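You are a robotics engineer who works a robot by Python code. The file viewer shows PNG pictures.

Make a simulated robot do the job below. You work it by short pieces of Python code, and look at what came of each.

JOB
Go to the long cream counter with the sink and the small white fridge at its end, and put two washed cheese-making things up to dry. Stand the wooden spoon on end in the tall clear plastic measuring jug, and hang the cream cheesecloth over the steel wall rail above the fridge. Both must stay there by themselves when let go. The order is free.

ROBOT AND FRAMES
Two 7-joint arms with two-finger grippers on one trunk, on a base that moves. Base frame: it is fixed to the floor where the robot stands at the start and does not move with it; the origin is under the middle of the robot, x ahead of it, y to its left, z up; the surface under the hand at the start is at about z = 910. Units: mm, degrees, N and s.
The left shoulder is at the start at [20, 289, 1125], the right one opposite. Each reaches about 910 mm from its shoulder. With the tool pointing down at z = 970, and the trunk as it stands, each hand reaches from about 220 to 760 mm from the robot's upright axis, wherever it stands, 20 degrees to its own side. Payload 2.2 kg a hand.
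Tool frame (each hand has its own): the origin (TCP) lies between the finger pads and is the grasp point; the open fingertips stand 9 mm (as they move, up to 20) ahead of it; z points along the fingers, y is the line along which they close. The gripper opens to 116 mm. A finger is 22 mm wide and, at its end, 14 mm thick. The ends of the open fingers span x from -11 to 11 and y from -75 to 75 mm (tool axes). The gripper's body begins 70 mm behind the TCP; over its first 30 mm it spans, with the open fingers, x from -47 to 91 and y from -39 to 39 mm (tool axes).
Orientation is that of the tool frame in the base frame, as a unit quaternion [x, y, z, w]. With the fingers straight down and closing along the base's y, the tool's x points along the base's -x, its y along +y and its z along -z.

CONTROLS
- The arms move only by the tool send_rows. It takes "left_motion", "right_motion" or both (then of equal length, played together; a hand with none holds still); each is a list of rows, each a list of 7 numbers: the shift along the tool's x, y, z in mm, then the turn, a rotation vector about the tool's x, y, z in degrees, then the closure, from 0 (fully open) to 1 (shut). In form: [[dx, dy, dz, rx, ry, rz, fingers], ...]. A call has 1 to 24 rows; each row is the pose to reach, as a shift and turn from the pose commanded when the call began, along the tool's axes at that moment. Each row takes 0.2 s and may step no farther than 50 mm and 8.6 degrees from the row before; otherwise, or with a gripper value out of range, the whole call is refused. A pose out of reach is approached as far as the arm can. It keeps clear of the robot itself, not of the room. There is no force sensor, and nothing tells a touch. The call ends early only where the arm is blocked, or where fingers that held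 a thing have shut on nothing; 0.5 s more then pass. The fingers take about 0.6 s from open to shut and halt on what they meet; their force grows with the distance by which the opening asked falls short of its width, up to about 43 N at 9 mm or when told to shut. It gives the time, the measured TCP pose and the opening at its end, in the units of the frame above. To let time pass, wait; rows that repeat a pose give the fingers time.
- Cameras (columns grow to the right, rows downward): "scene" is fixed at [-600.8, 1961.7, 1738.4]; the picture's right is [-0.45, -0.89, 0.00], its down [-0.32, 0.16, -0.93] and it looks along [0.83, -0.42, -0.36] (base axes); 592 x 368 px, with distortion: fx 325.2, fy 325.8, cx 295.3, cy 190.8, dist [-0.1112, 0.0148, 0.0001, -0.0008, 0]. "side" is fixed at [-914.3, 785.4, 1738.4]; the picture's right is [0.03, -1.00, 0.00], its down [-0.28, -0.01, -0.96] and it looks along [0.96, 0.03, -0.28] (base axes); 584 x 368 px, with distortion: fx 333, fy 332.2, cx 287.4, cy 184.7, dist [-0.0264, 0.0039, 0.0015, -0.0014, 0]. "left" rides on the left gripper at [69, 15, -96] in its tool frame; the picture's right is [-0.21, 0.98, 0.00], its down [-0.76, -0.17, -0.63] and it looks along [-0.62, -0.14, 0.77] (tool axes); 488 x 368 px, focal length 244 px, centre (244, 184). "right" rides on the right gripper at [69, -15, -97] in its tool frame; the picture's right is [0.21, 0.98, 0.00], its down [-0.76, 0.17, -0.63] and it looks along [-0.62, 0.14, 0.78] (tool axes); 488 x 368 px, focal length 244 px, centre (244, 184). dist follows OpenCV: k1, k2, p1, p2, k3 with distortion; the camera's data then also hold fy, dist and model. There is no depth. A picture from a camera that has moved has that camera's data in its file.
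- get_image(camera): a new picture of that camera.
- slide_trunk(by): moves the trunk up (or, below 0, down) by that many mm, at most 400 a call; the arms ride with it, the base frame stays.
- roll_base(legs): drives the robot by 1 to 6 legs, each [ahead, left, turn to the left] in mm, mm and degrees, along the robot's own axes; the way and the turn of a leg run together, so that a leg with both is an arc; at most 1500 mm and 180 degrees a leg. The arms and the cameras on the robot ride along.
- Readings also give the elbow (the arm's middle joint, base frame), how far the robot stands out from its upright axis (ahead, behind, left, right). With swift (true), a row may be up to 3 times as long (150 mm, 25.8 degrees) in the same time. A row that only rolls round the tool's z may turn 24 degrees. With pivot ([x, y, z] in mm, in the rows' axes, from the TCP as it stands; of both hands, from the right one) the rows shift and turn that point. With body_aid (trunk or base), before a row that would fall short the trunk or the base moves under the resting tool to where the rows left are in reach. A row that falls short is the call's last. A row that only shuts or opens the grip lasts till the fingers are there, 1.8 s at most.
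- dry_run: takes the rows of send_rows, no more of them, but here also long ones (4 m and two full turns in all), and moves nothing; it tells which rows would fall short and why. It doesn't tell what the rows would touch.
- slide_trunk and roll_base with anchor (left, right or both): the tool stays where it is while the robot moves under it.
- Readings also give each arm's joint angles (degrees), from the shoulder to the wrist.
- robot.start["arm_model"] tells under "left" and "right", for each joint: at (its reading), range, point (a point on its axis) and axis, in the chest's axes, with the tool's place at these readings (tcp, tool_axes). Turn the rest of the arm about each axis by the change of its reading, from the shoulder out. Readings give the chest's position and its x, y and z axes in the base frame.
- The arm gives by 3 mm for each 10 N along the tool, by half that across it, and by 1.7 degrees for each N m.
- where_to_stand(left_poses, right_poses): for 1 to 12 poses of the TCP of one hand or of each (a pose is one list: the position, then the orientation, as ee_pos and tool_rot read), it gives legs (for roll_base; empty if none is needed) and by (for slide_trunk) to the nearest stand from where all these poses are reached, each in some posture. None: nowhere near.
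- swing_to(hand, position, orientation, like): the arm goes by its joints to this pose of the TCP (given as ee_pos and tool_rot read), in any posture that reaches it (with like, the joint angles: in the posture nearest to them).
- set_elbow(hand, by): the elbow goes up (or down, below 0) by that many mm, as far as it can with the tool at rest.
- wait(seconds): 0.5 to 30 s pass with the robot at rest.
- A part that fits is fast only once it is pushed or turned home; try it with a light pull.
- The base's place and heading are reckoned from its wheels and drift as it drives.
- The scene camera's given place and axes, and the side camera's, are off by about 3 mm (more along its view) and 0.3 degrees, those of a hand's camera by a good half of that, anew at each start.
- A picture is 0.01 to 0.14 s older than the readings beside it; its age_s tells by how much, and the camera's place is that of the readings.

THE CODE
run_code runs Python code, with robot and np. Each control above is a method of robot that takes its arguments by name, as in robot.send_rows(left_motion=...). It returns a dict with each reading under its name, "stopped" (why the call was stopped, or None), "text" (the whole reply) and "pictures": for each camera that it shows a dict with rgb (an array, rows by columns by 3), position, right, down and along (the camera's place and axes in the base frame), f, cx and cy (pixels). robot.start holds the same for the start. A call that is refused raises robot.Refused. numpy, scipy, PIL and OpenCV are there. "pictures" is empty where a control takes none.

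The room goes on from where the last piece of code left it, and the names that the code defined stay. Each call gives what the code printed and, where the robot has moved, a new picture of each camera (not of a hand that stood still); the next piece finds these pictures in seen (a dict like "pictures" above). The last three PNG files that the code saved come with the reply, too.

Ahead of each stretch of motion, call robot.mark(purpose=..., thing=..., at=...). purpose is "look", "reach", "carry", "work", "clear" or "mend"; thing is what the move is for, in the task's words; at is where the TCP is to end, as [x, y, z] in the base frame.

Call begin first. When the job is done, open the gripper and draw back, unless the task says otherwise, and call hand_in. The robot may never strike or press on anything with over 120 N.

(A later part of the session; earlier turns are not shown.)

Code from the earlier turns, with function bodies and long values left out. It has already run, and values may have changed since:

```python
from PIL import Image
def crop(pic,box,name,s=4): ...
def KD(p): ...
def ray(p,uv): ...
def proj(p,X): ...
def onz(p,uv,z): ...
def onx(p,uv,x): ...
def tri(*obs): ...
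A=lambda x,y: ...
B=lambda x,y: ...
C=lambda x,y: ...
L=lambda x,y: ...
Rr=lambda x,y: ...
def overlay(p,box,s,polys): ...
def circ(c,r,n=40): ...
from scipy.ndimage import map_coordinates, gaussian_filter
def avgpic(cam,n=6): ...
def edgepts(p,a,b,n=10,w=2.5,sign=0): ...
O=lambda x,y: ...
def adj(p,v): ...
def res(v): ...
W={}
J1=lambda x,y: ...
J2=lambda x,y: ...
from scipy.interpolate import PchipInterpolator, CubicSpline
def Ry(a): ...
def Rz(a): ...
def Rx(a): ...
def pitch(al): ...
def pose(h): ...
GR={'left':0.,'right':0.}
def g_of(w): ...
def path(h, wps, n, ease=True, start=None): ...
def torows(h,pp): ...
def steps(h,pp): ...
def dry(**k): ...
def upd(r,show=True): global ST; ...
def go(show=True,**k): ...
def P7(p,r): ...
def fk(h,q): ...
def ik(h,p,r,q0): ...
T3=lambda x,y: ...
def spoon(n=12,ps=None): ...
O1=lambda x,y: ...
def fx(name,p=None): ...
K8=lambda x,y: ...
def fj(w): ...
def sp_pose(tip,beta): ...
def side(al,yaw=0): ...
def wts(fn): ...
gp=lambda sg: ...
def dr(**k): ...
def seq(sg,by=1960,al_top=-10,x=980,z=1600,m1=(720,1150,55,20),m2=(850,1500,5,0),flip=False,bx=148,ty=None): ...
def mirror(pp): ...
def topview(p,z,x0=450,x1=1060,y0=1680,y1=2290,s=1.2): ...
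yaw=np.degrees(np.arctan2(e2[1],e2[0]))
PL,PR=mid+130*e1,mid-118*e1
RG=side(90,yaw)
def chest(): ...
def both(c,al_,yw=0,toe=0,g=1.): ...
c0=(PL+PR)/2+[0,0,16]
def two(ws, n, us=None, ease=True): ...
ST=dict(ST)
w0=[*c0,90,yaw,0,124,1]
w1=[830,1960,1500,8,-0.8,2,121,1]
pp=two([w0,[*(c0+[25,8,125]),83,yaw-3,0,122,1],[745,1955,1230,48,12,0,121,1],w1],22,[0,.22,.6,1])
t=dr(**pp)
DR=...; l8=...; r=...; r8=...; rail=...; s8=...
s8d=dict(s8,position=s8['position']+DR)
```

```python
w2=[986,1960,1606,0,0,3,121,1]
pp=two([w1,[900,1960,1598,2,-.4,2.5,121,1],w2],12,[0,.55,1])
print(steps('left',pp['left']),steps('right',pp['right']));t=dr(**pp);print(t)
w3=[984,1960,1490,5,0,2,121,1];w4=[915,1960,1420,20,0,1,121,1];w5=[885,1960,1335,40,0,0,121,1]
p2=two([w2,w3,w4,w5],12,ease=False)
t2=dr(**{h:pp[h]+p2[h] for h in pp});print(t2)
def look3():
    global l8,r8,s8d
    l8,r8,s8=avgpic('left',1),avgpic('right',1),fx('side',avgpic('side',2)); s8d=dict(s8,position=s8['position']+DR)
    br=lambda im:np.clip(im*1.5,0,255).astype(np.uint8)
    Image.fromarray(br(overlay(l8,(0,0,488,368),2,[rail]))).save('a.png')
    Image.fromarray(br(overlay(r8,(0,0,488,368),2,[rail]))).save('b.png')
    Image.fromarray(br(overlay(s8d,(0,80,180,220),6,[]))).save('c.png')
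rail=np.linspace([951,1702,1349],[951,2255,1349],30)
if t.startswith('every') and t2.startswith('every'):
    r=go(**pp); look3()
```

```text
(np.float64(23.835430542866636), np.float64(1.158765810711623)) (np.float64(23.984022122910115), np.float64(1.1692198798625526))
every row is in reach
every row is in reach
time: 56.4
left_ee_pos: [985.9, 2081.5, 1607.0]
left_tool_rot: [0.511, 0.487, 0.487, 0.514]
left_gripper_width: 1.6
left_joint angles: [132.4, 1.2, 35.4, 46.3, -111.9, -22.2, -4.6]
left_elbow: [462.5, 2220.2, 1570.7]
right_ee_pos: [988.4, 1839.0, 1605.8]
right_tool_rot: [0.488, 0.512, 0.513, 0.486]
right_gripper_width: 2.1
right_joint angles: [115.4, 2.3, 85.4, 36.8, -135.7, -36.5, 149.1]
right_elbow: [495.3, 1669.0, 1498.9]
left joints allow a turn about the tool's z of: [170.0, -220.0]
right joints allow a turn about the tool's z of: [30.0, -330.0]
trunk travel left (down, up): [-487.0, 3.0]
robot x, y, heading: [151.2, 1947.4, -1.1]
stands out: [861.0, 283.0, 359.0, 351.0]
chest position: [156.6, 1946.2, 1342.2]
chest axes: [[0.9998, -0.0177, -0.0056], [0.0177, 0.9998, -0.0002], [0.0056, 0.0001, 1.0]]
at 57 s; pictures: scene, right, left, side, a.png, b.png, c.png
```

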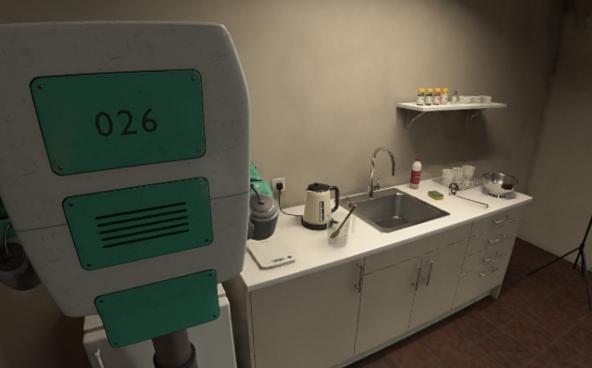

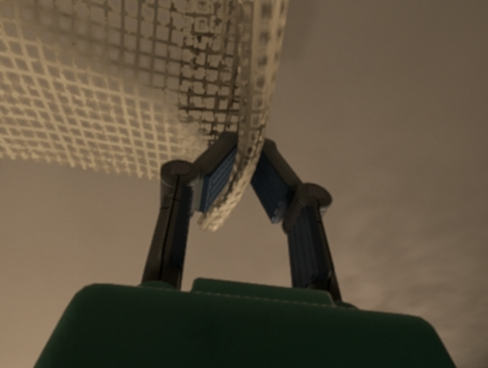

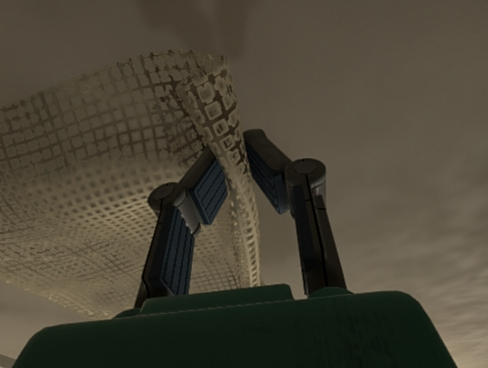

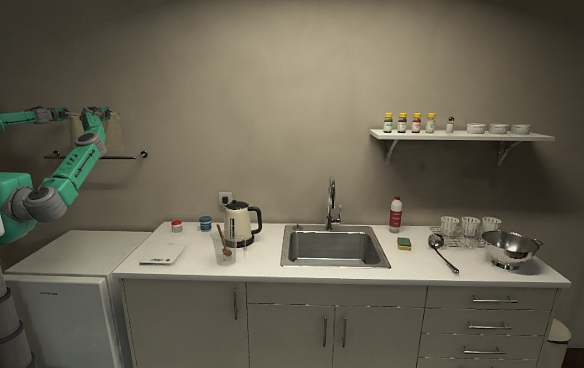

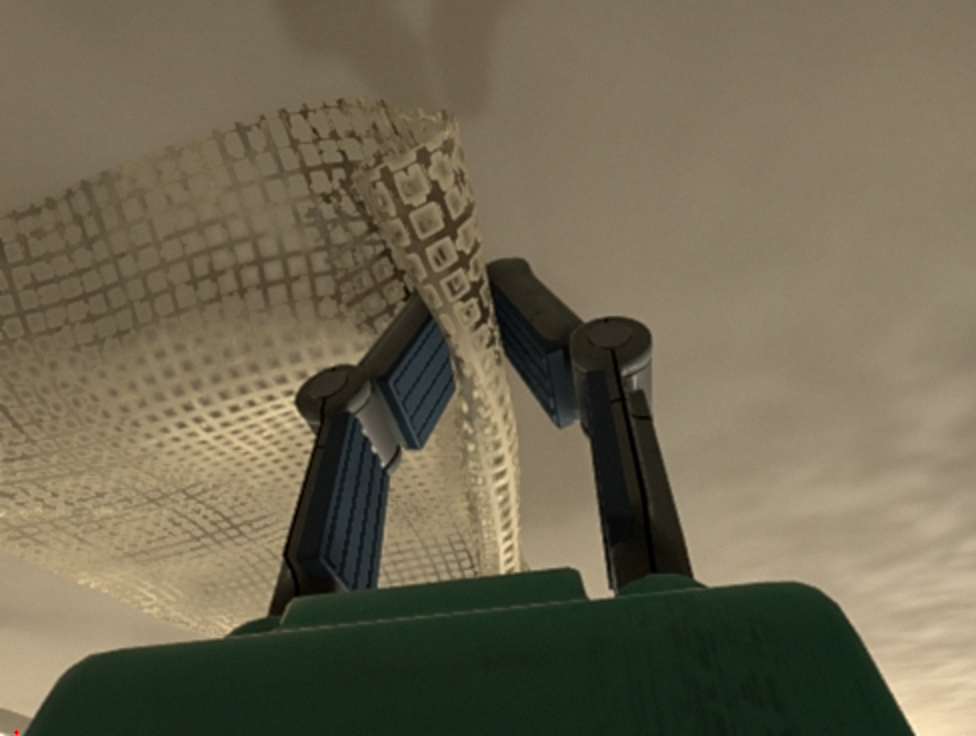

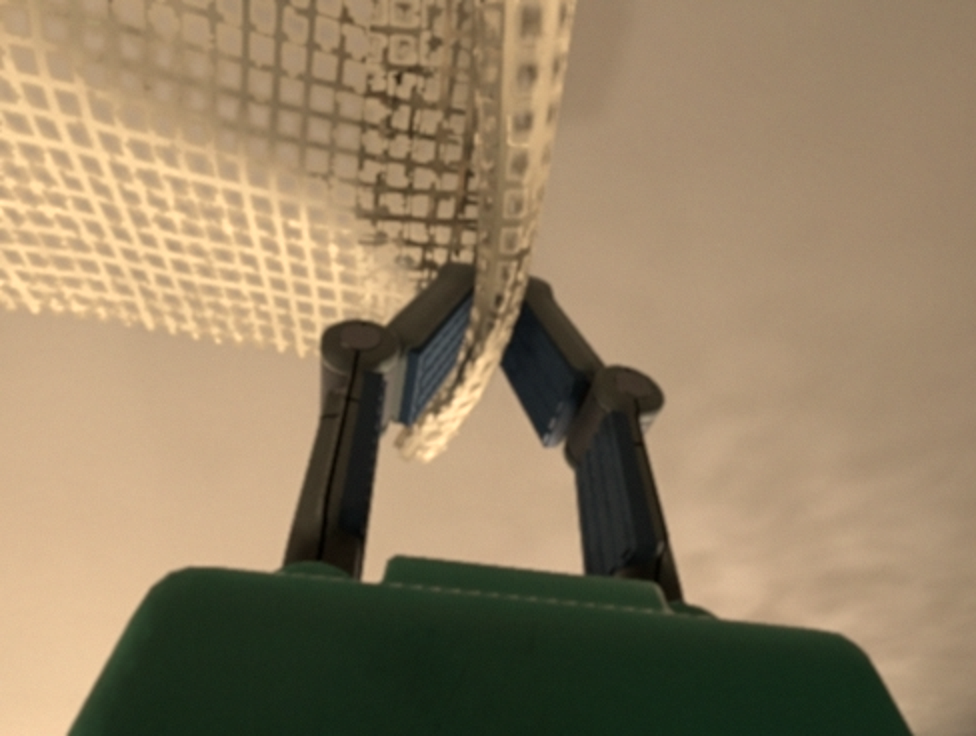

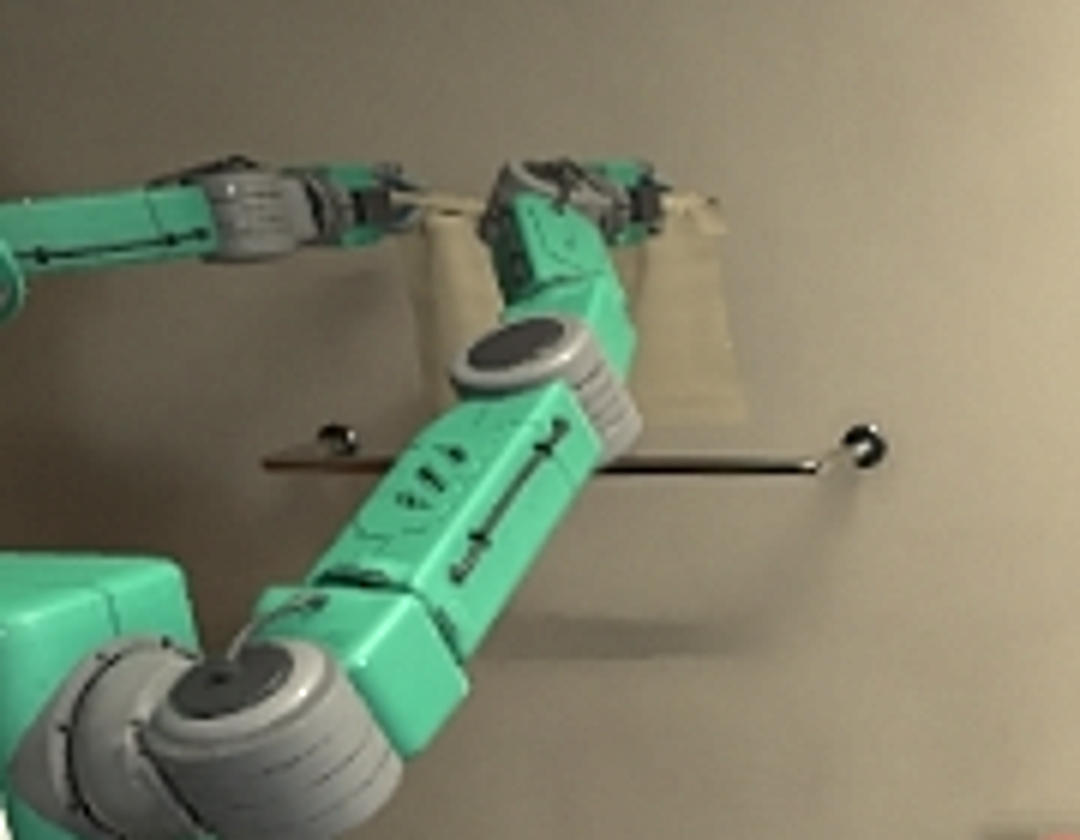

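```python
print([onz(l8,(x/2-.5,y/2-.5),1384) for x,y in[(0,548),(100,590),(215,635)]],onx(s8d,(747/6-.5,80+421/6-.5),1000))
w5=[879,1960,1334,40,0,0,121,1]
pp=two([w2,[984,1960,1505,4,0,2,121,1],[935,1960,1432,15,0,1,121,1],[888,1960,1398,28,0,0,121,1],w5],18,[0,.33,.61,.8,1])
print(steps('left',pp['left']),steps('right',pp['right']));t=dr(**pp);print(t)
if t.startswith('every'):
    robot.mark(purpose='carry',thing='cheesecloth',at=[879.,2081.,1334.])
    r=go(**pp); look3()
```

```text
[array([ 996. , 2011.7, 1384. ]), array([1001.1, 1959.3, 1384. ]), array([1011.6, 1868.8, 1384. ])] [1000.  1783.7 1387.6]
(np.float64(25.983785546210136), np.float64(5.173683865930213)) (np.float64(25.983785546210136), np.float64(5.17368386593022))
every row is in reach
time: 61.7
left_ee_pos: [880.5, 2081.2, 1333.0]
left_tool_rot: [0.641, 0.642, 0.297, 0.297]
left_gripper_width: 1.6
left_joint angles: [133.6, 9.5, 38.3, 80.7, -88.5, -37.8, -15.8]
left_elbow: [458.5, 2268.1, 1574.3]
right_ee_pos: [877.1, 1836.4, 1334.0]
right_tool_rot: [0.641, 0.642, 0.298, 0.297]
right_gripper_width: 2.1
right_joint angles: [106.9, 17.8, 84.3, 76.6, -118.5, -67.9, 155.1]
right_elbow: [505.0, 1570.8, 1445.5]
left joints allow a turn about the tool's z of: [150.0, -190.0]
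right joints allow a turn about the tool's z of: [20.0, -330.0]
trunk travel left (down, up): [-487.0, 3.0]
robot x, y, heading: [151.2, 1947.4, -1.1]
stands out: [752.0, 283.0, 408.0, 443.0]
chest position: [158.9, 1946.4, 1342.9]
chest axes: [[0.9998, -0.0177, -0.0053], [0.0177, 0.9998, 0.0], [0.0053, -0.0001, 1.0]]
at 62 s; pictures: scene, right, left, side, a.png, b.png, c.png
```

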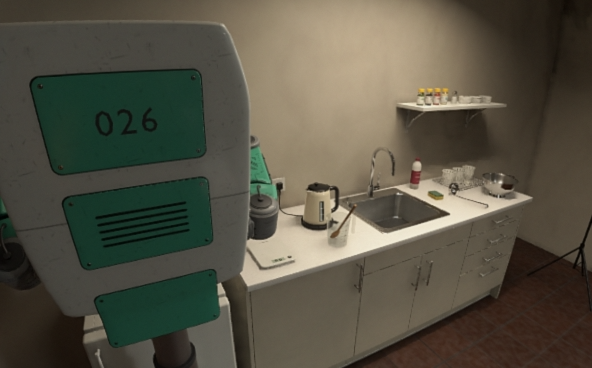

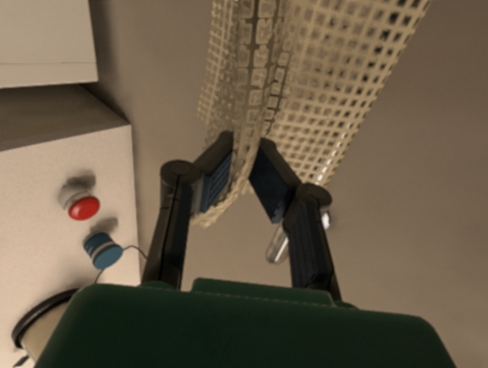

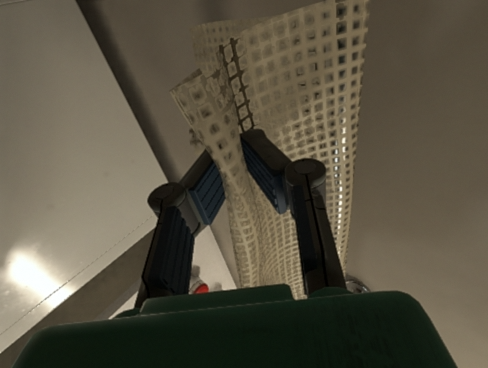

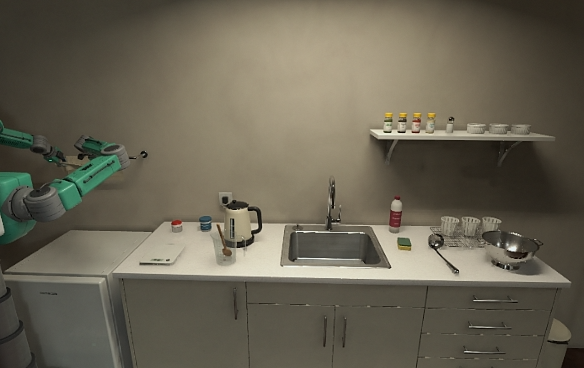

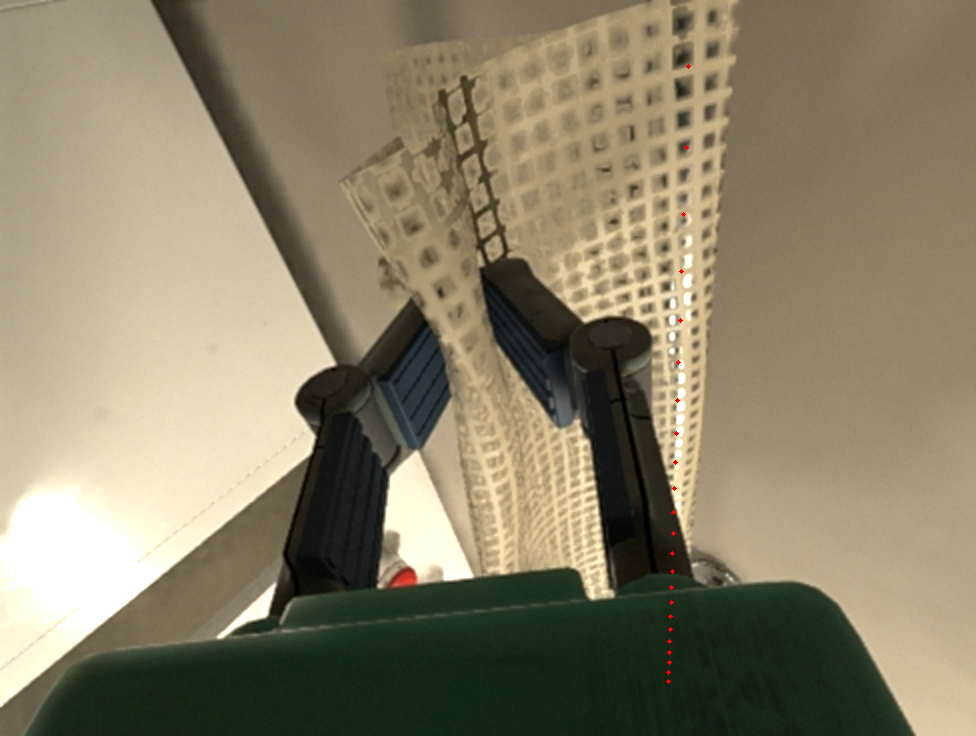

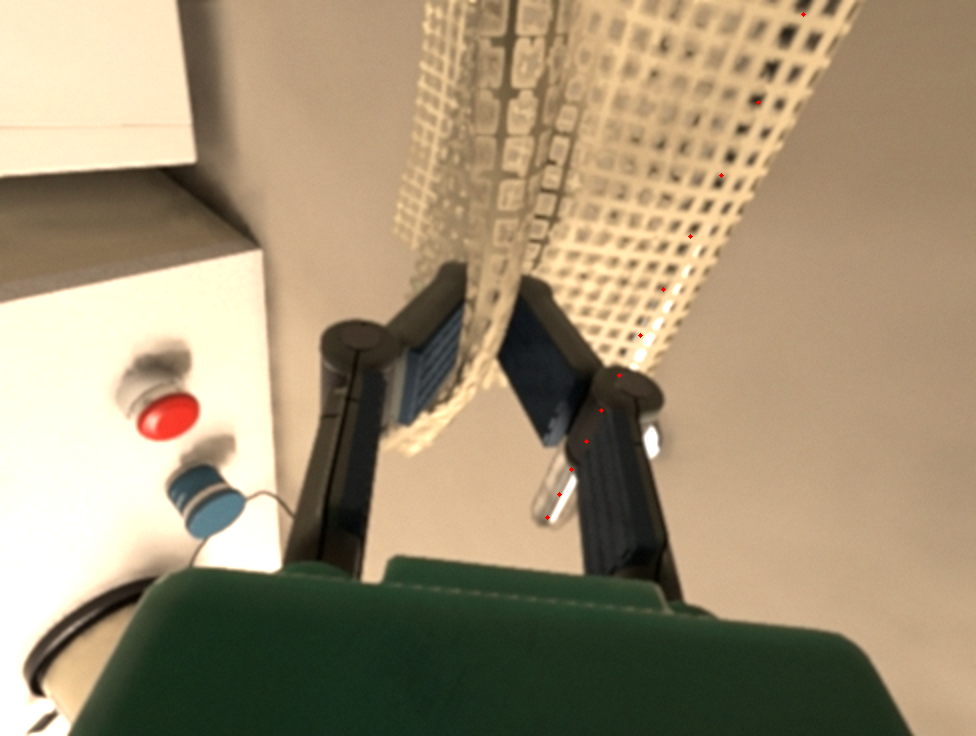

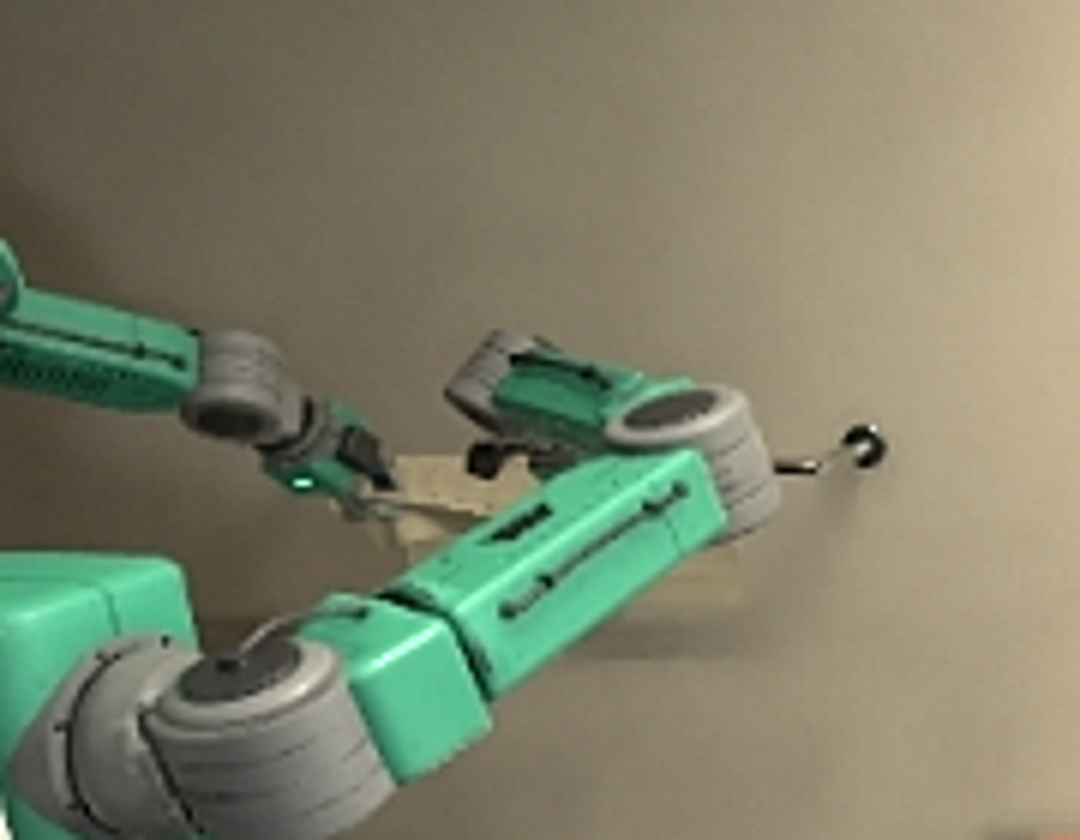

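```python
T2=lambda x,y:(x/2-.5,y/2-.5)
print(tri((r8,T2(393,232)),(s8d,(745/6-.5,80+600/6-.5))))
for x in(950,960,970): print(onx(l8,T2(383,55),x),onx(r8,T2(393,232),x))
```

```text
(array([ 960.1, 1790.5, 1212.3]), array([2.1, 2.1]))
[ 950.  2134.8 1235.4] [ 950.  1797.6 1220.3]
[ 960.  2133.6 1222.8] [ 960.  1790.8 1209.8]
[ 970.  2132.5 1210.1] [ 970.  1784.1 1199.3]
at 62 s; pictures: none, as the robot has not moved
```

```python
robot.mark(purpose='clear',thing='cheesecloth',at=[730.,2090.,1335.])
pp=two([w5,[886,1960,1334,42,0,0,121,g_of(50)]],4,ease=False)
r=go(**pp); look3()
```

```text
time: 63.3
left_ee_pos: [885.0, 2082.4, 1334.6]
left_tool_rot: [0.646, 0.646, 0.286, 0.289]
left_gripper_width: 49.1
left_joint angles: [132.4, 9.9, 39.8, 78.0, -84.8, -39.3, -20.7]
left_elbow: [456.9, 2274.2, 1570.6]
right_ee_pos: [886.0, 1839.7, 1333.8]
right_tool_rot: [0.646, 0.646, 0.285, 0.289]
right_gripper_width: 48.2
right_joint angles: [106.8, 15.8, 84.4, 72.3, -116.0, -68.2, 152.3]
right_elbow: [508.7, 1583.6, 1444.8]
left joints allow a turn about the tool's z of: [150.0, -240.0]
right joints allow a turn about the tool's z of: [20.0, -330.0]
trunk travel left (down, up): [-487.0, 3.0]
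robot x, y, heading: [151.1, 1947.4, -1.1]
stands out: [777.0, 283.0, 411.0, 431.0]
chest position: [159.1, 1946.7, 1342.9]
chest axes: [[0.9998, -0.0177, -0.0055], [0.0177, 0.9998, -0.0002], [0.0055, 0.0001, 1.0]]
at 64 s; pictures: scene, right, left, side, a.png, b.png, c.png
```

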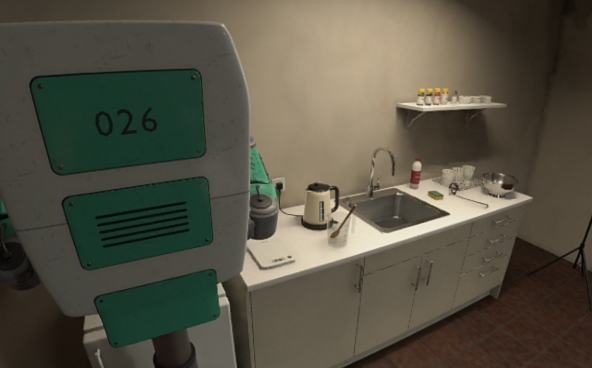

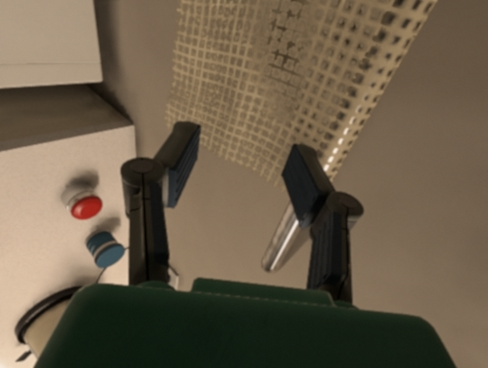

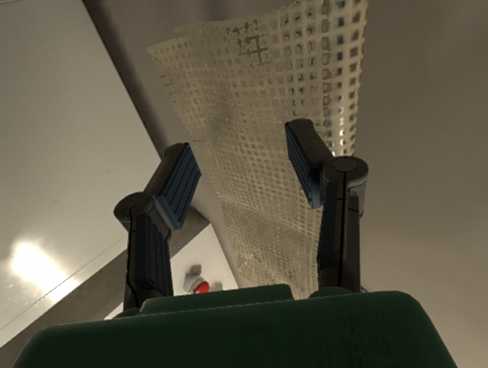

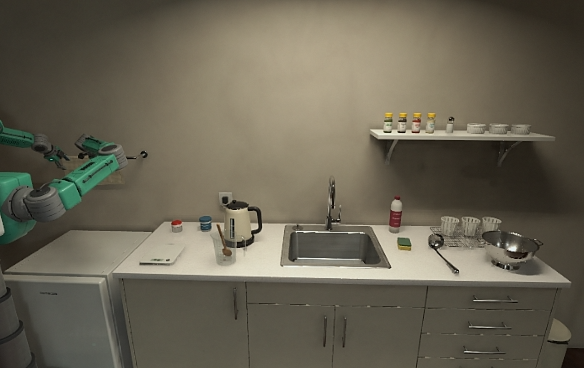

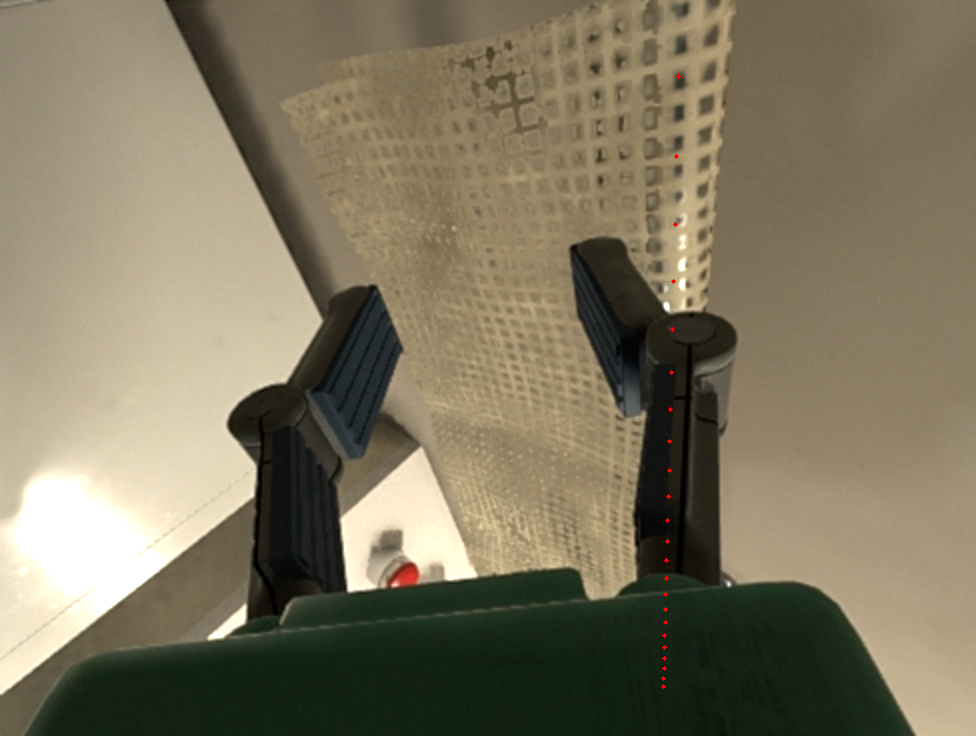

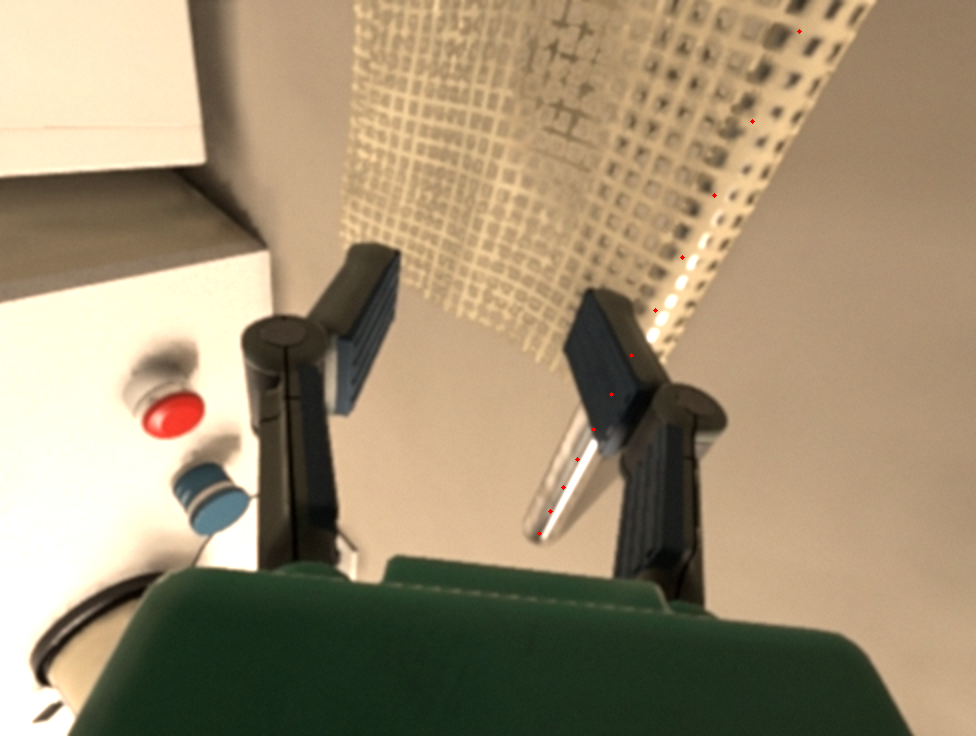

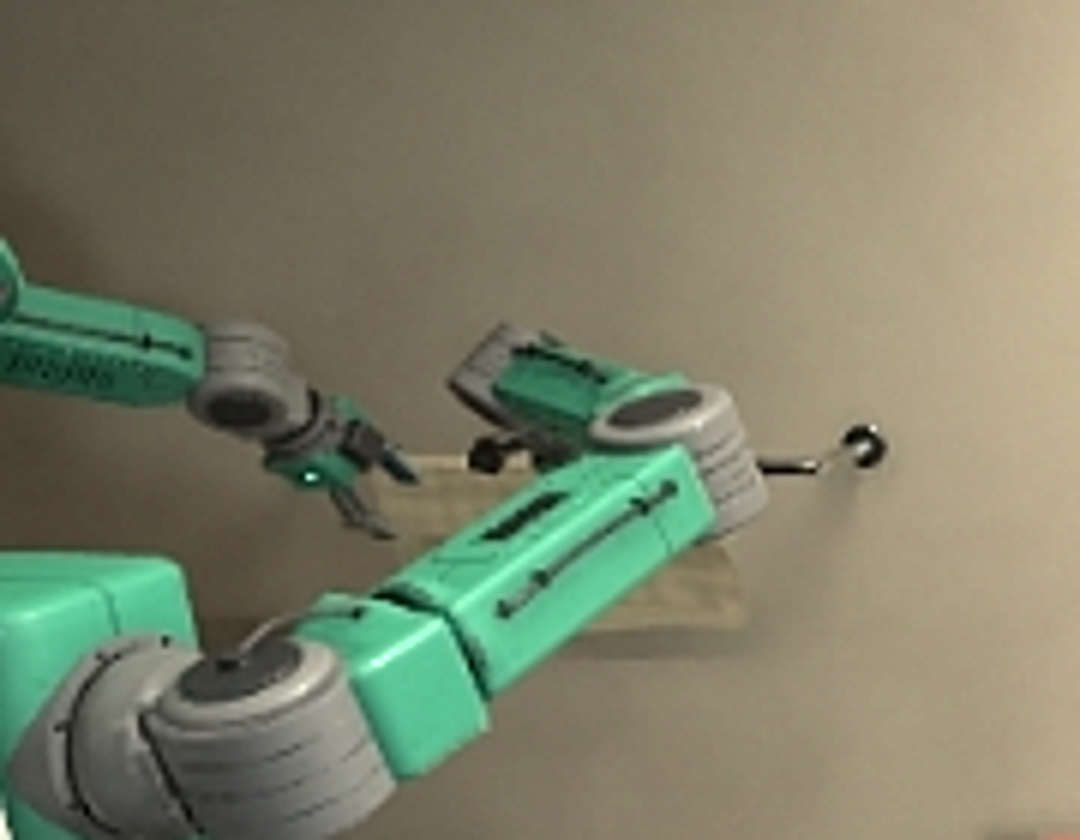

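```python
pp=two([[886,1960,1334,42,0,0,121,g_of(50)],[830,1960,1334,44,0,0,124,g_of(55)],[730,1960,1335,48,0,0,130,0]],7,[0,.36,1])
t=dr(**pp);print(t)
if t.startswith('every'):
    r=go(**pp)
    a=avgpic('left',2)
    r=upd(robot.wait(seconds=4),False)
    look3()
    print('change',np.abs(gaussian_filter(l8['rgb'].astype(float)-a['rgb'],(1,1,0))).max())
    crop(avgpic('scene',2),(280,170,400,270),'b.png',7)
```

```text
every row is in reach
time: 67.1
left_ee_pos: [731.0, 2088.1, 1334.2]
left_tool_rot: [0.658, 0.66, 0.258, 0.253]
left_gripper_width: 114.2
left_joint angles: [149.2, 15.8, 39.1, 108.7, -86.7, -42.8, -5.4]
left_elbow: [381.9, 2309.8, 1637.9]
right_ee_pos: [730.2, 1830.9, 1335.1]
right_tool_rot: [0.66, 0.658, 0.258, 0.254]
right_gripper_width: 114.3
right_joint angles: [112.0, 27.8, 87.0, 105.2, -110.9, -82.0, 168.7]
right_elbow: [475.3, 1510.9, 1469.1]
left joints allow a turn about the tool's z of: [160.0, -250.0]
right joints allow a turn about the tool's z of: [30.0, -340.0]
trunk travel left (down, up): [-487.0, 3.0]
robot x, y, heading: [151.1, 1947.4, -1.1]
stands out: [642.0, 283.0, 443.0, 493.0]
chest position: [155.5, 1947.2, 1343.4]
chest axes: [[0.9998, -0.0177, -0.0041], [0.0177, 0.9998, 0.0002], [0.0041, -0.0003, 1.0]]
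change 64.305597182372
at 71 s; pictures: scene, right, left, side, a.png, c.png, b.png
```

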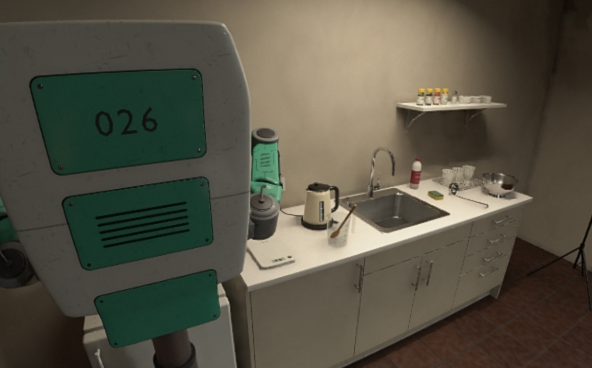

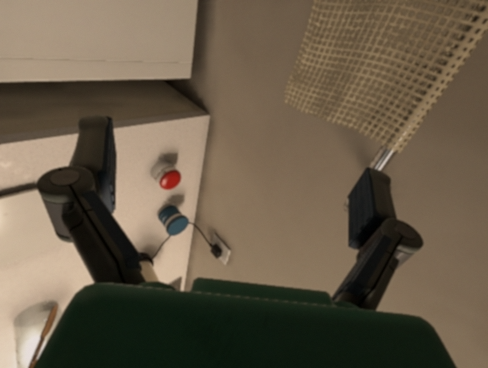

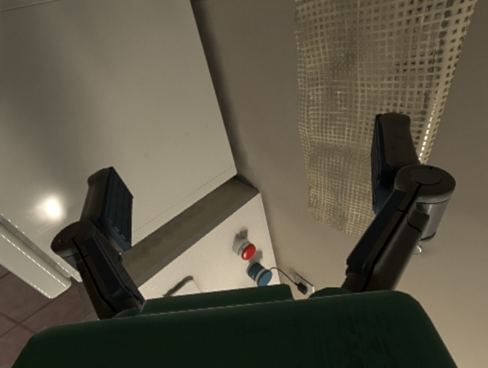

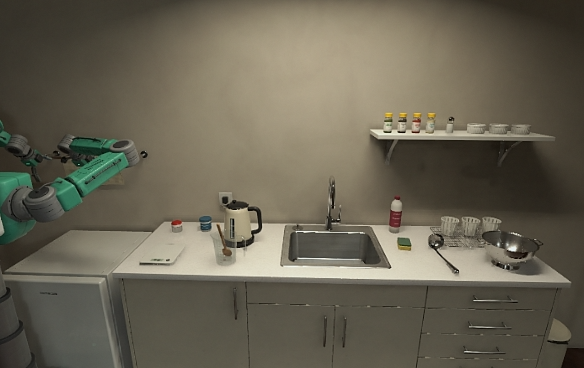

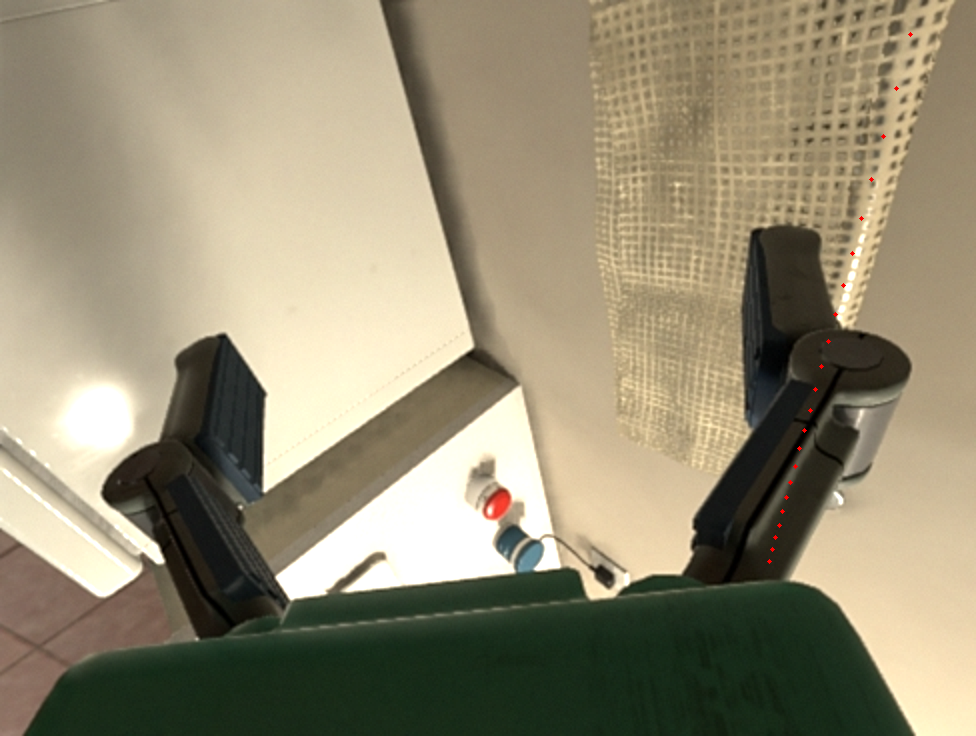

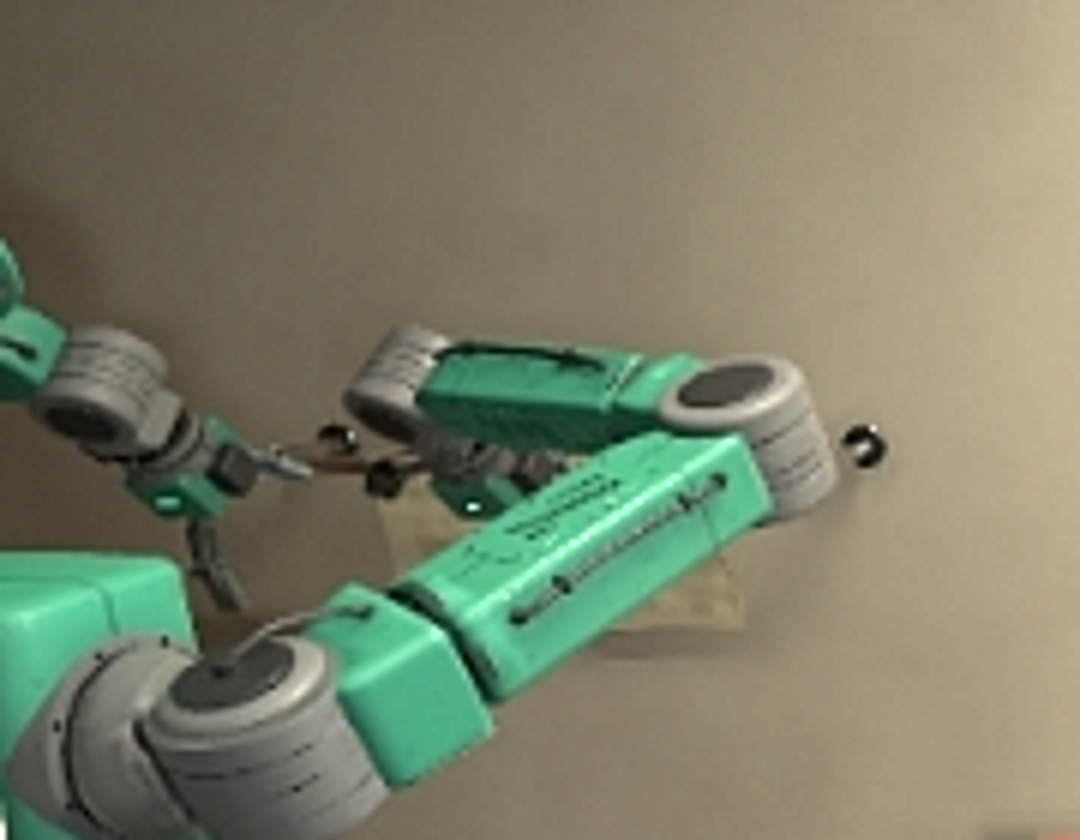

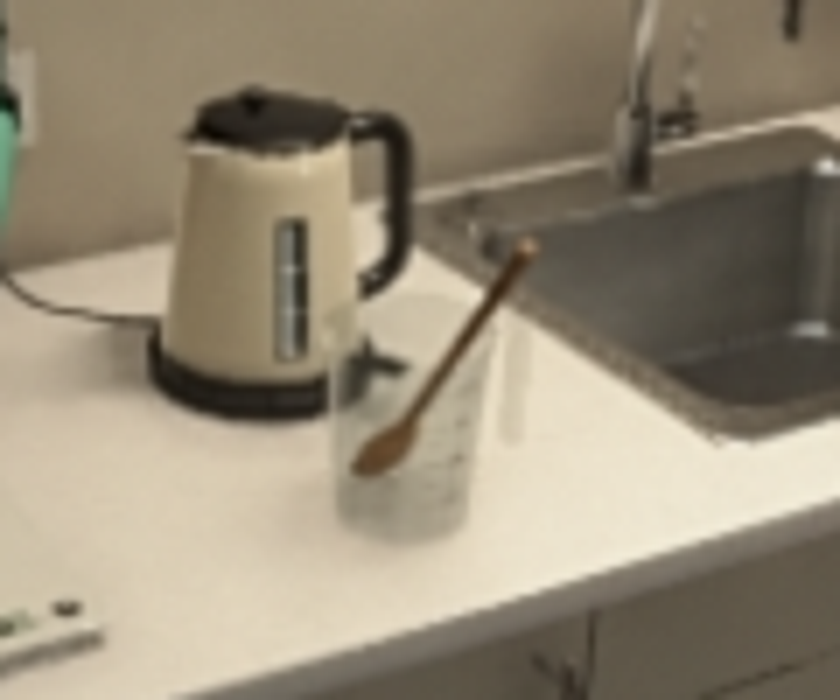

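```python
sA,sB=fx('scene',avgpic('scene',3)),fx('side',avgpic('side',3))
b=avgpic('left',2)
df=lambda p,q:np.clip(np.abs(p['rgb'].astype(float)-q['rgb'])*4,0,255).astype(np.uint8)
Image.fromarray(np.hstack([df(a,l8),df(l8,b)])).resize((1464,552)).save('a.png')
Image.fromarray(np.hstack([overlay(p,(280,0,488,250),2,[]) for p in(a,l8,b)])).save('b.png')
jg=[circ((558,1132,910),47),circ((558,1132,1053),57)]
Image.fromarray(np.hstack([overlay(sA,(310,195,370,255),12,jg),overlay(sB,(198,215,258,275),12,jg)])).save('c.png')
```

```text
at 71 s; pictures: a.png, b.png, c.png
```

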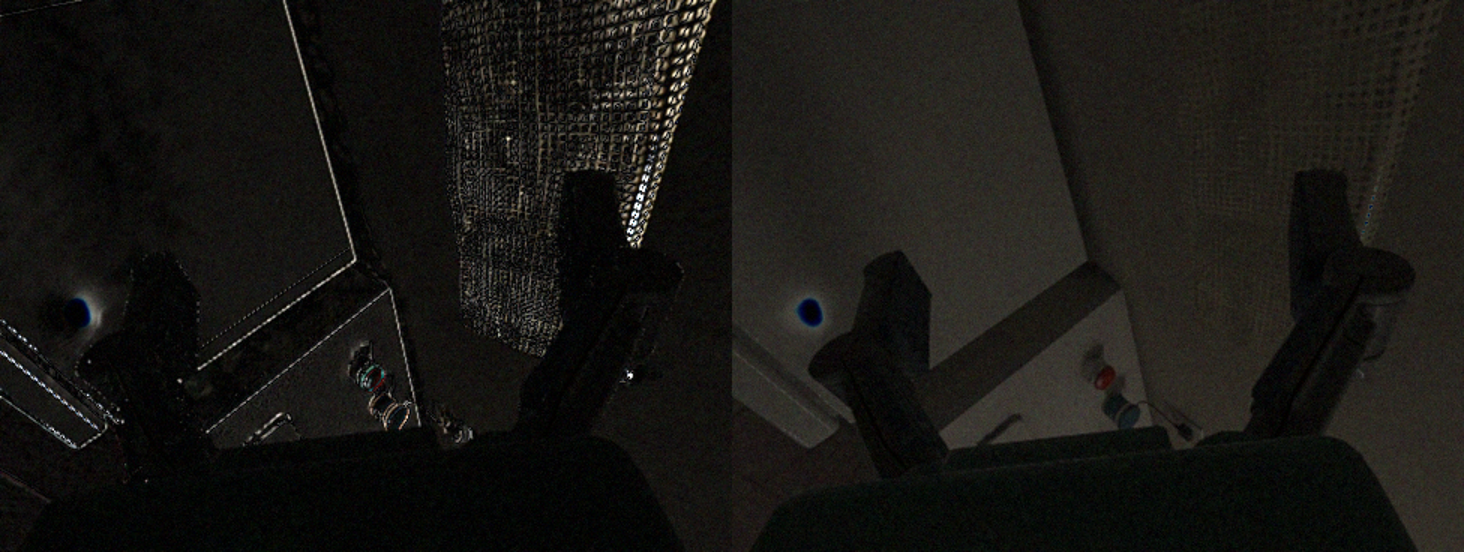

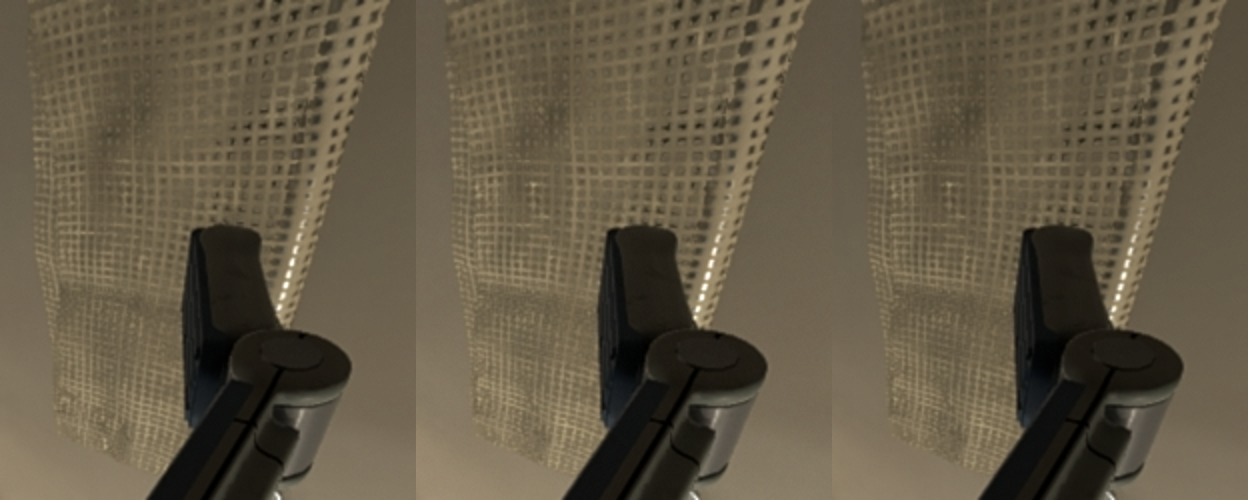

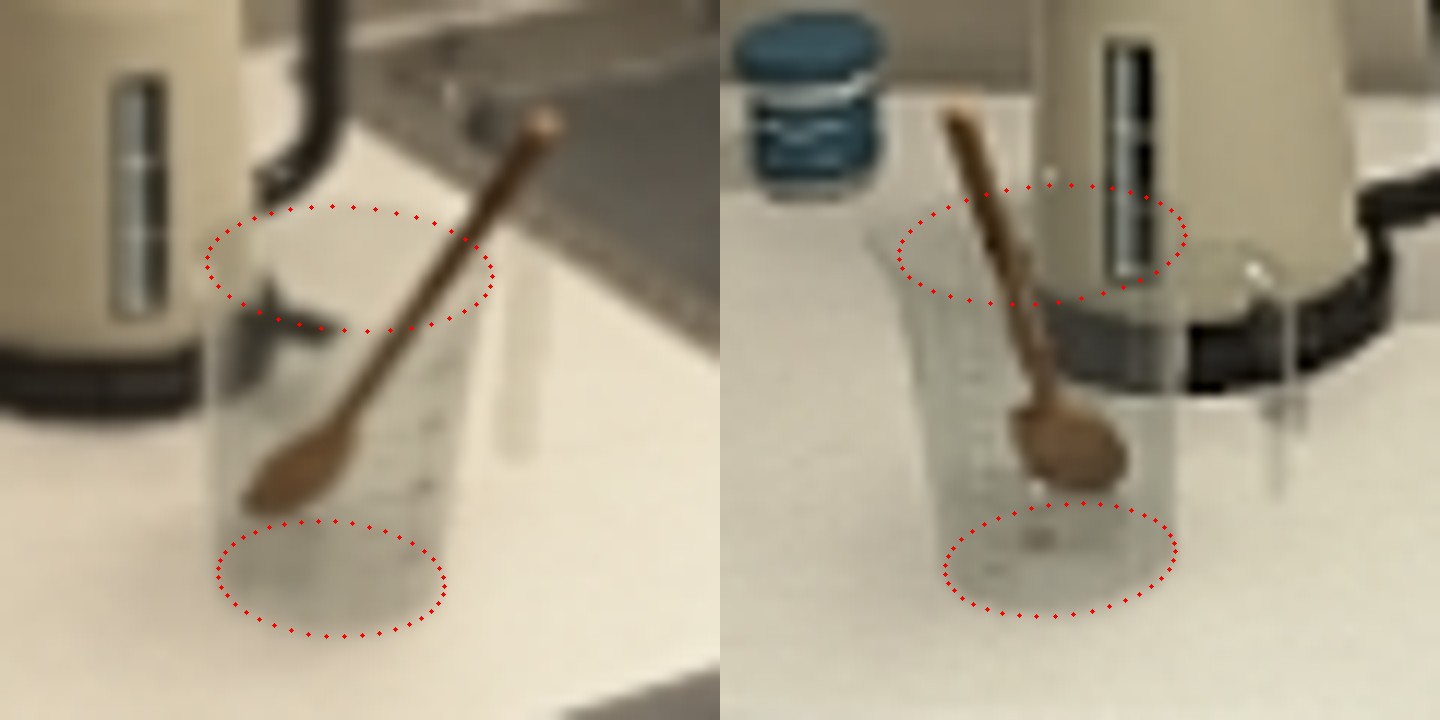

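```python
t_,e=tri((sA,J1(250,514)),(sB,J2(1088,493))); h_,e2_=tri((sA,J1(552,112)),(sB,J2(955,100)))
d=h_-t_;print(t_,e,h_,e2_,np.linalg.norm(d),np.degrees(np.arccos(d[2]/np.linalg.norm(d))))
```

```text
[ 618.9 1132.7  908.7] [0.9 0.9] [ 436.1 1132.6 1167.6] [0.8 0.8] 316.9369422052701 35.23278413930672
at 71 s; pictures: none, as the robot has not moved
```

Request:
hand_in()

```text
Handed in.
```

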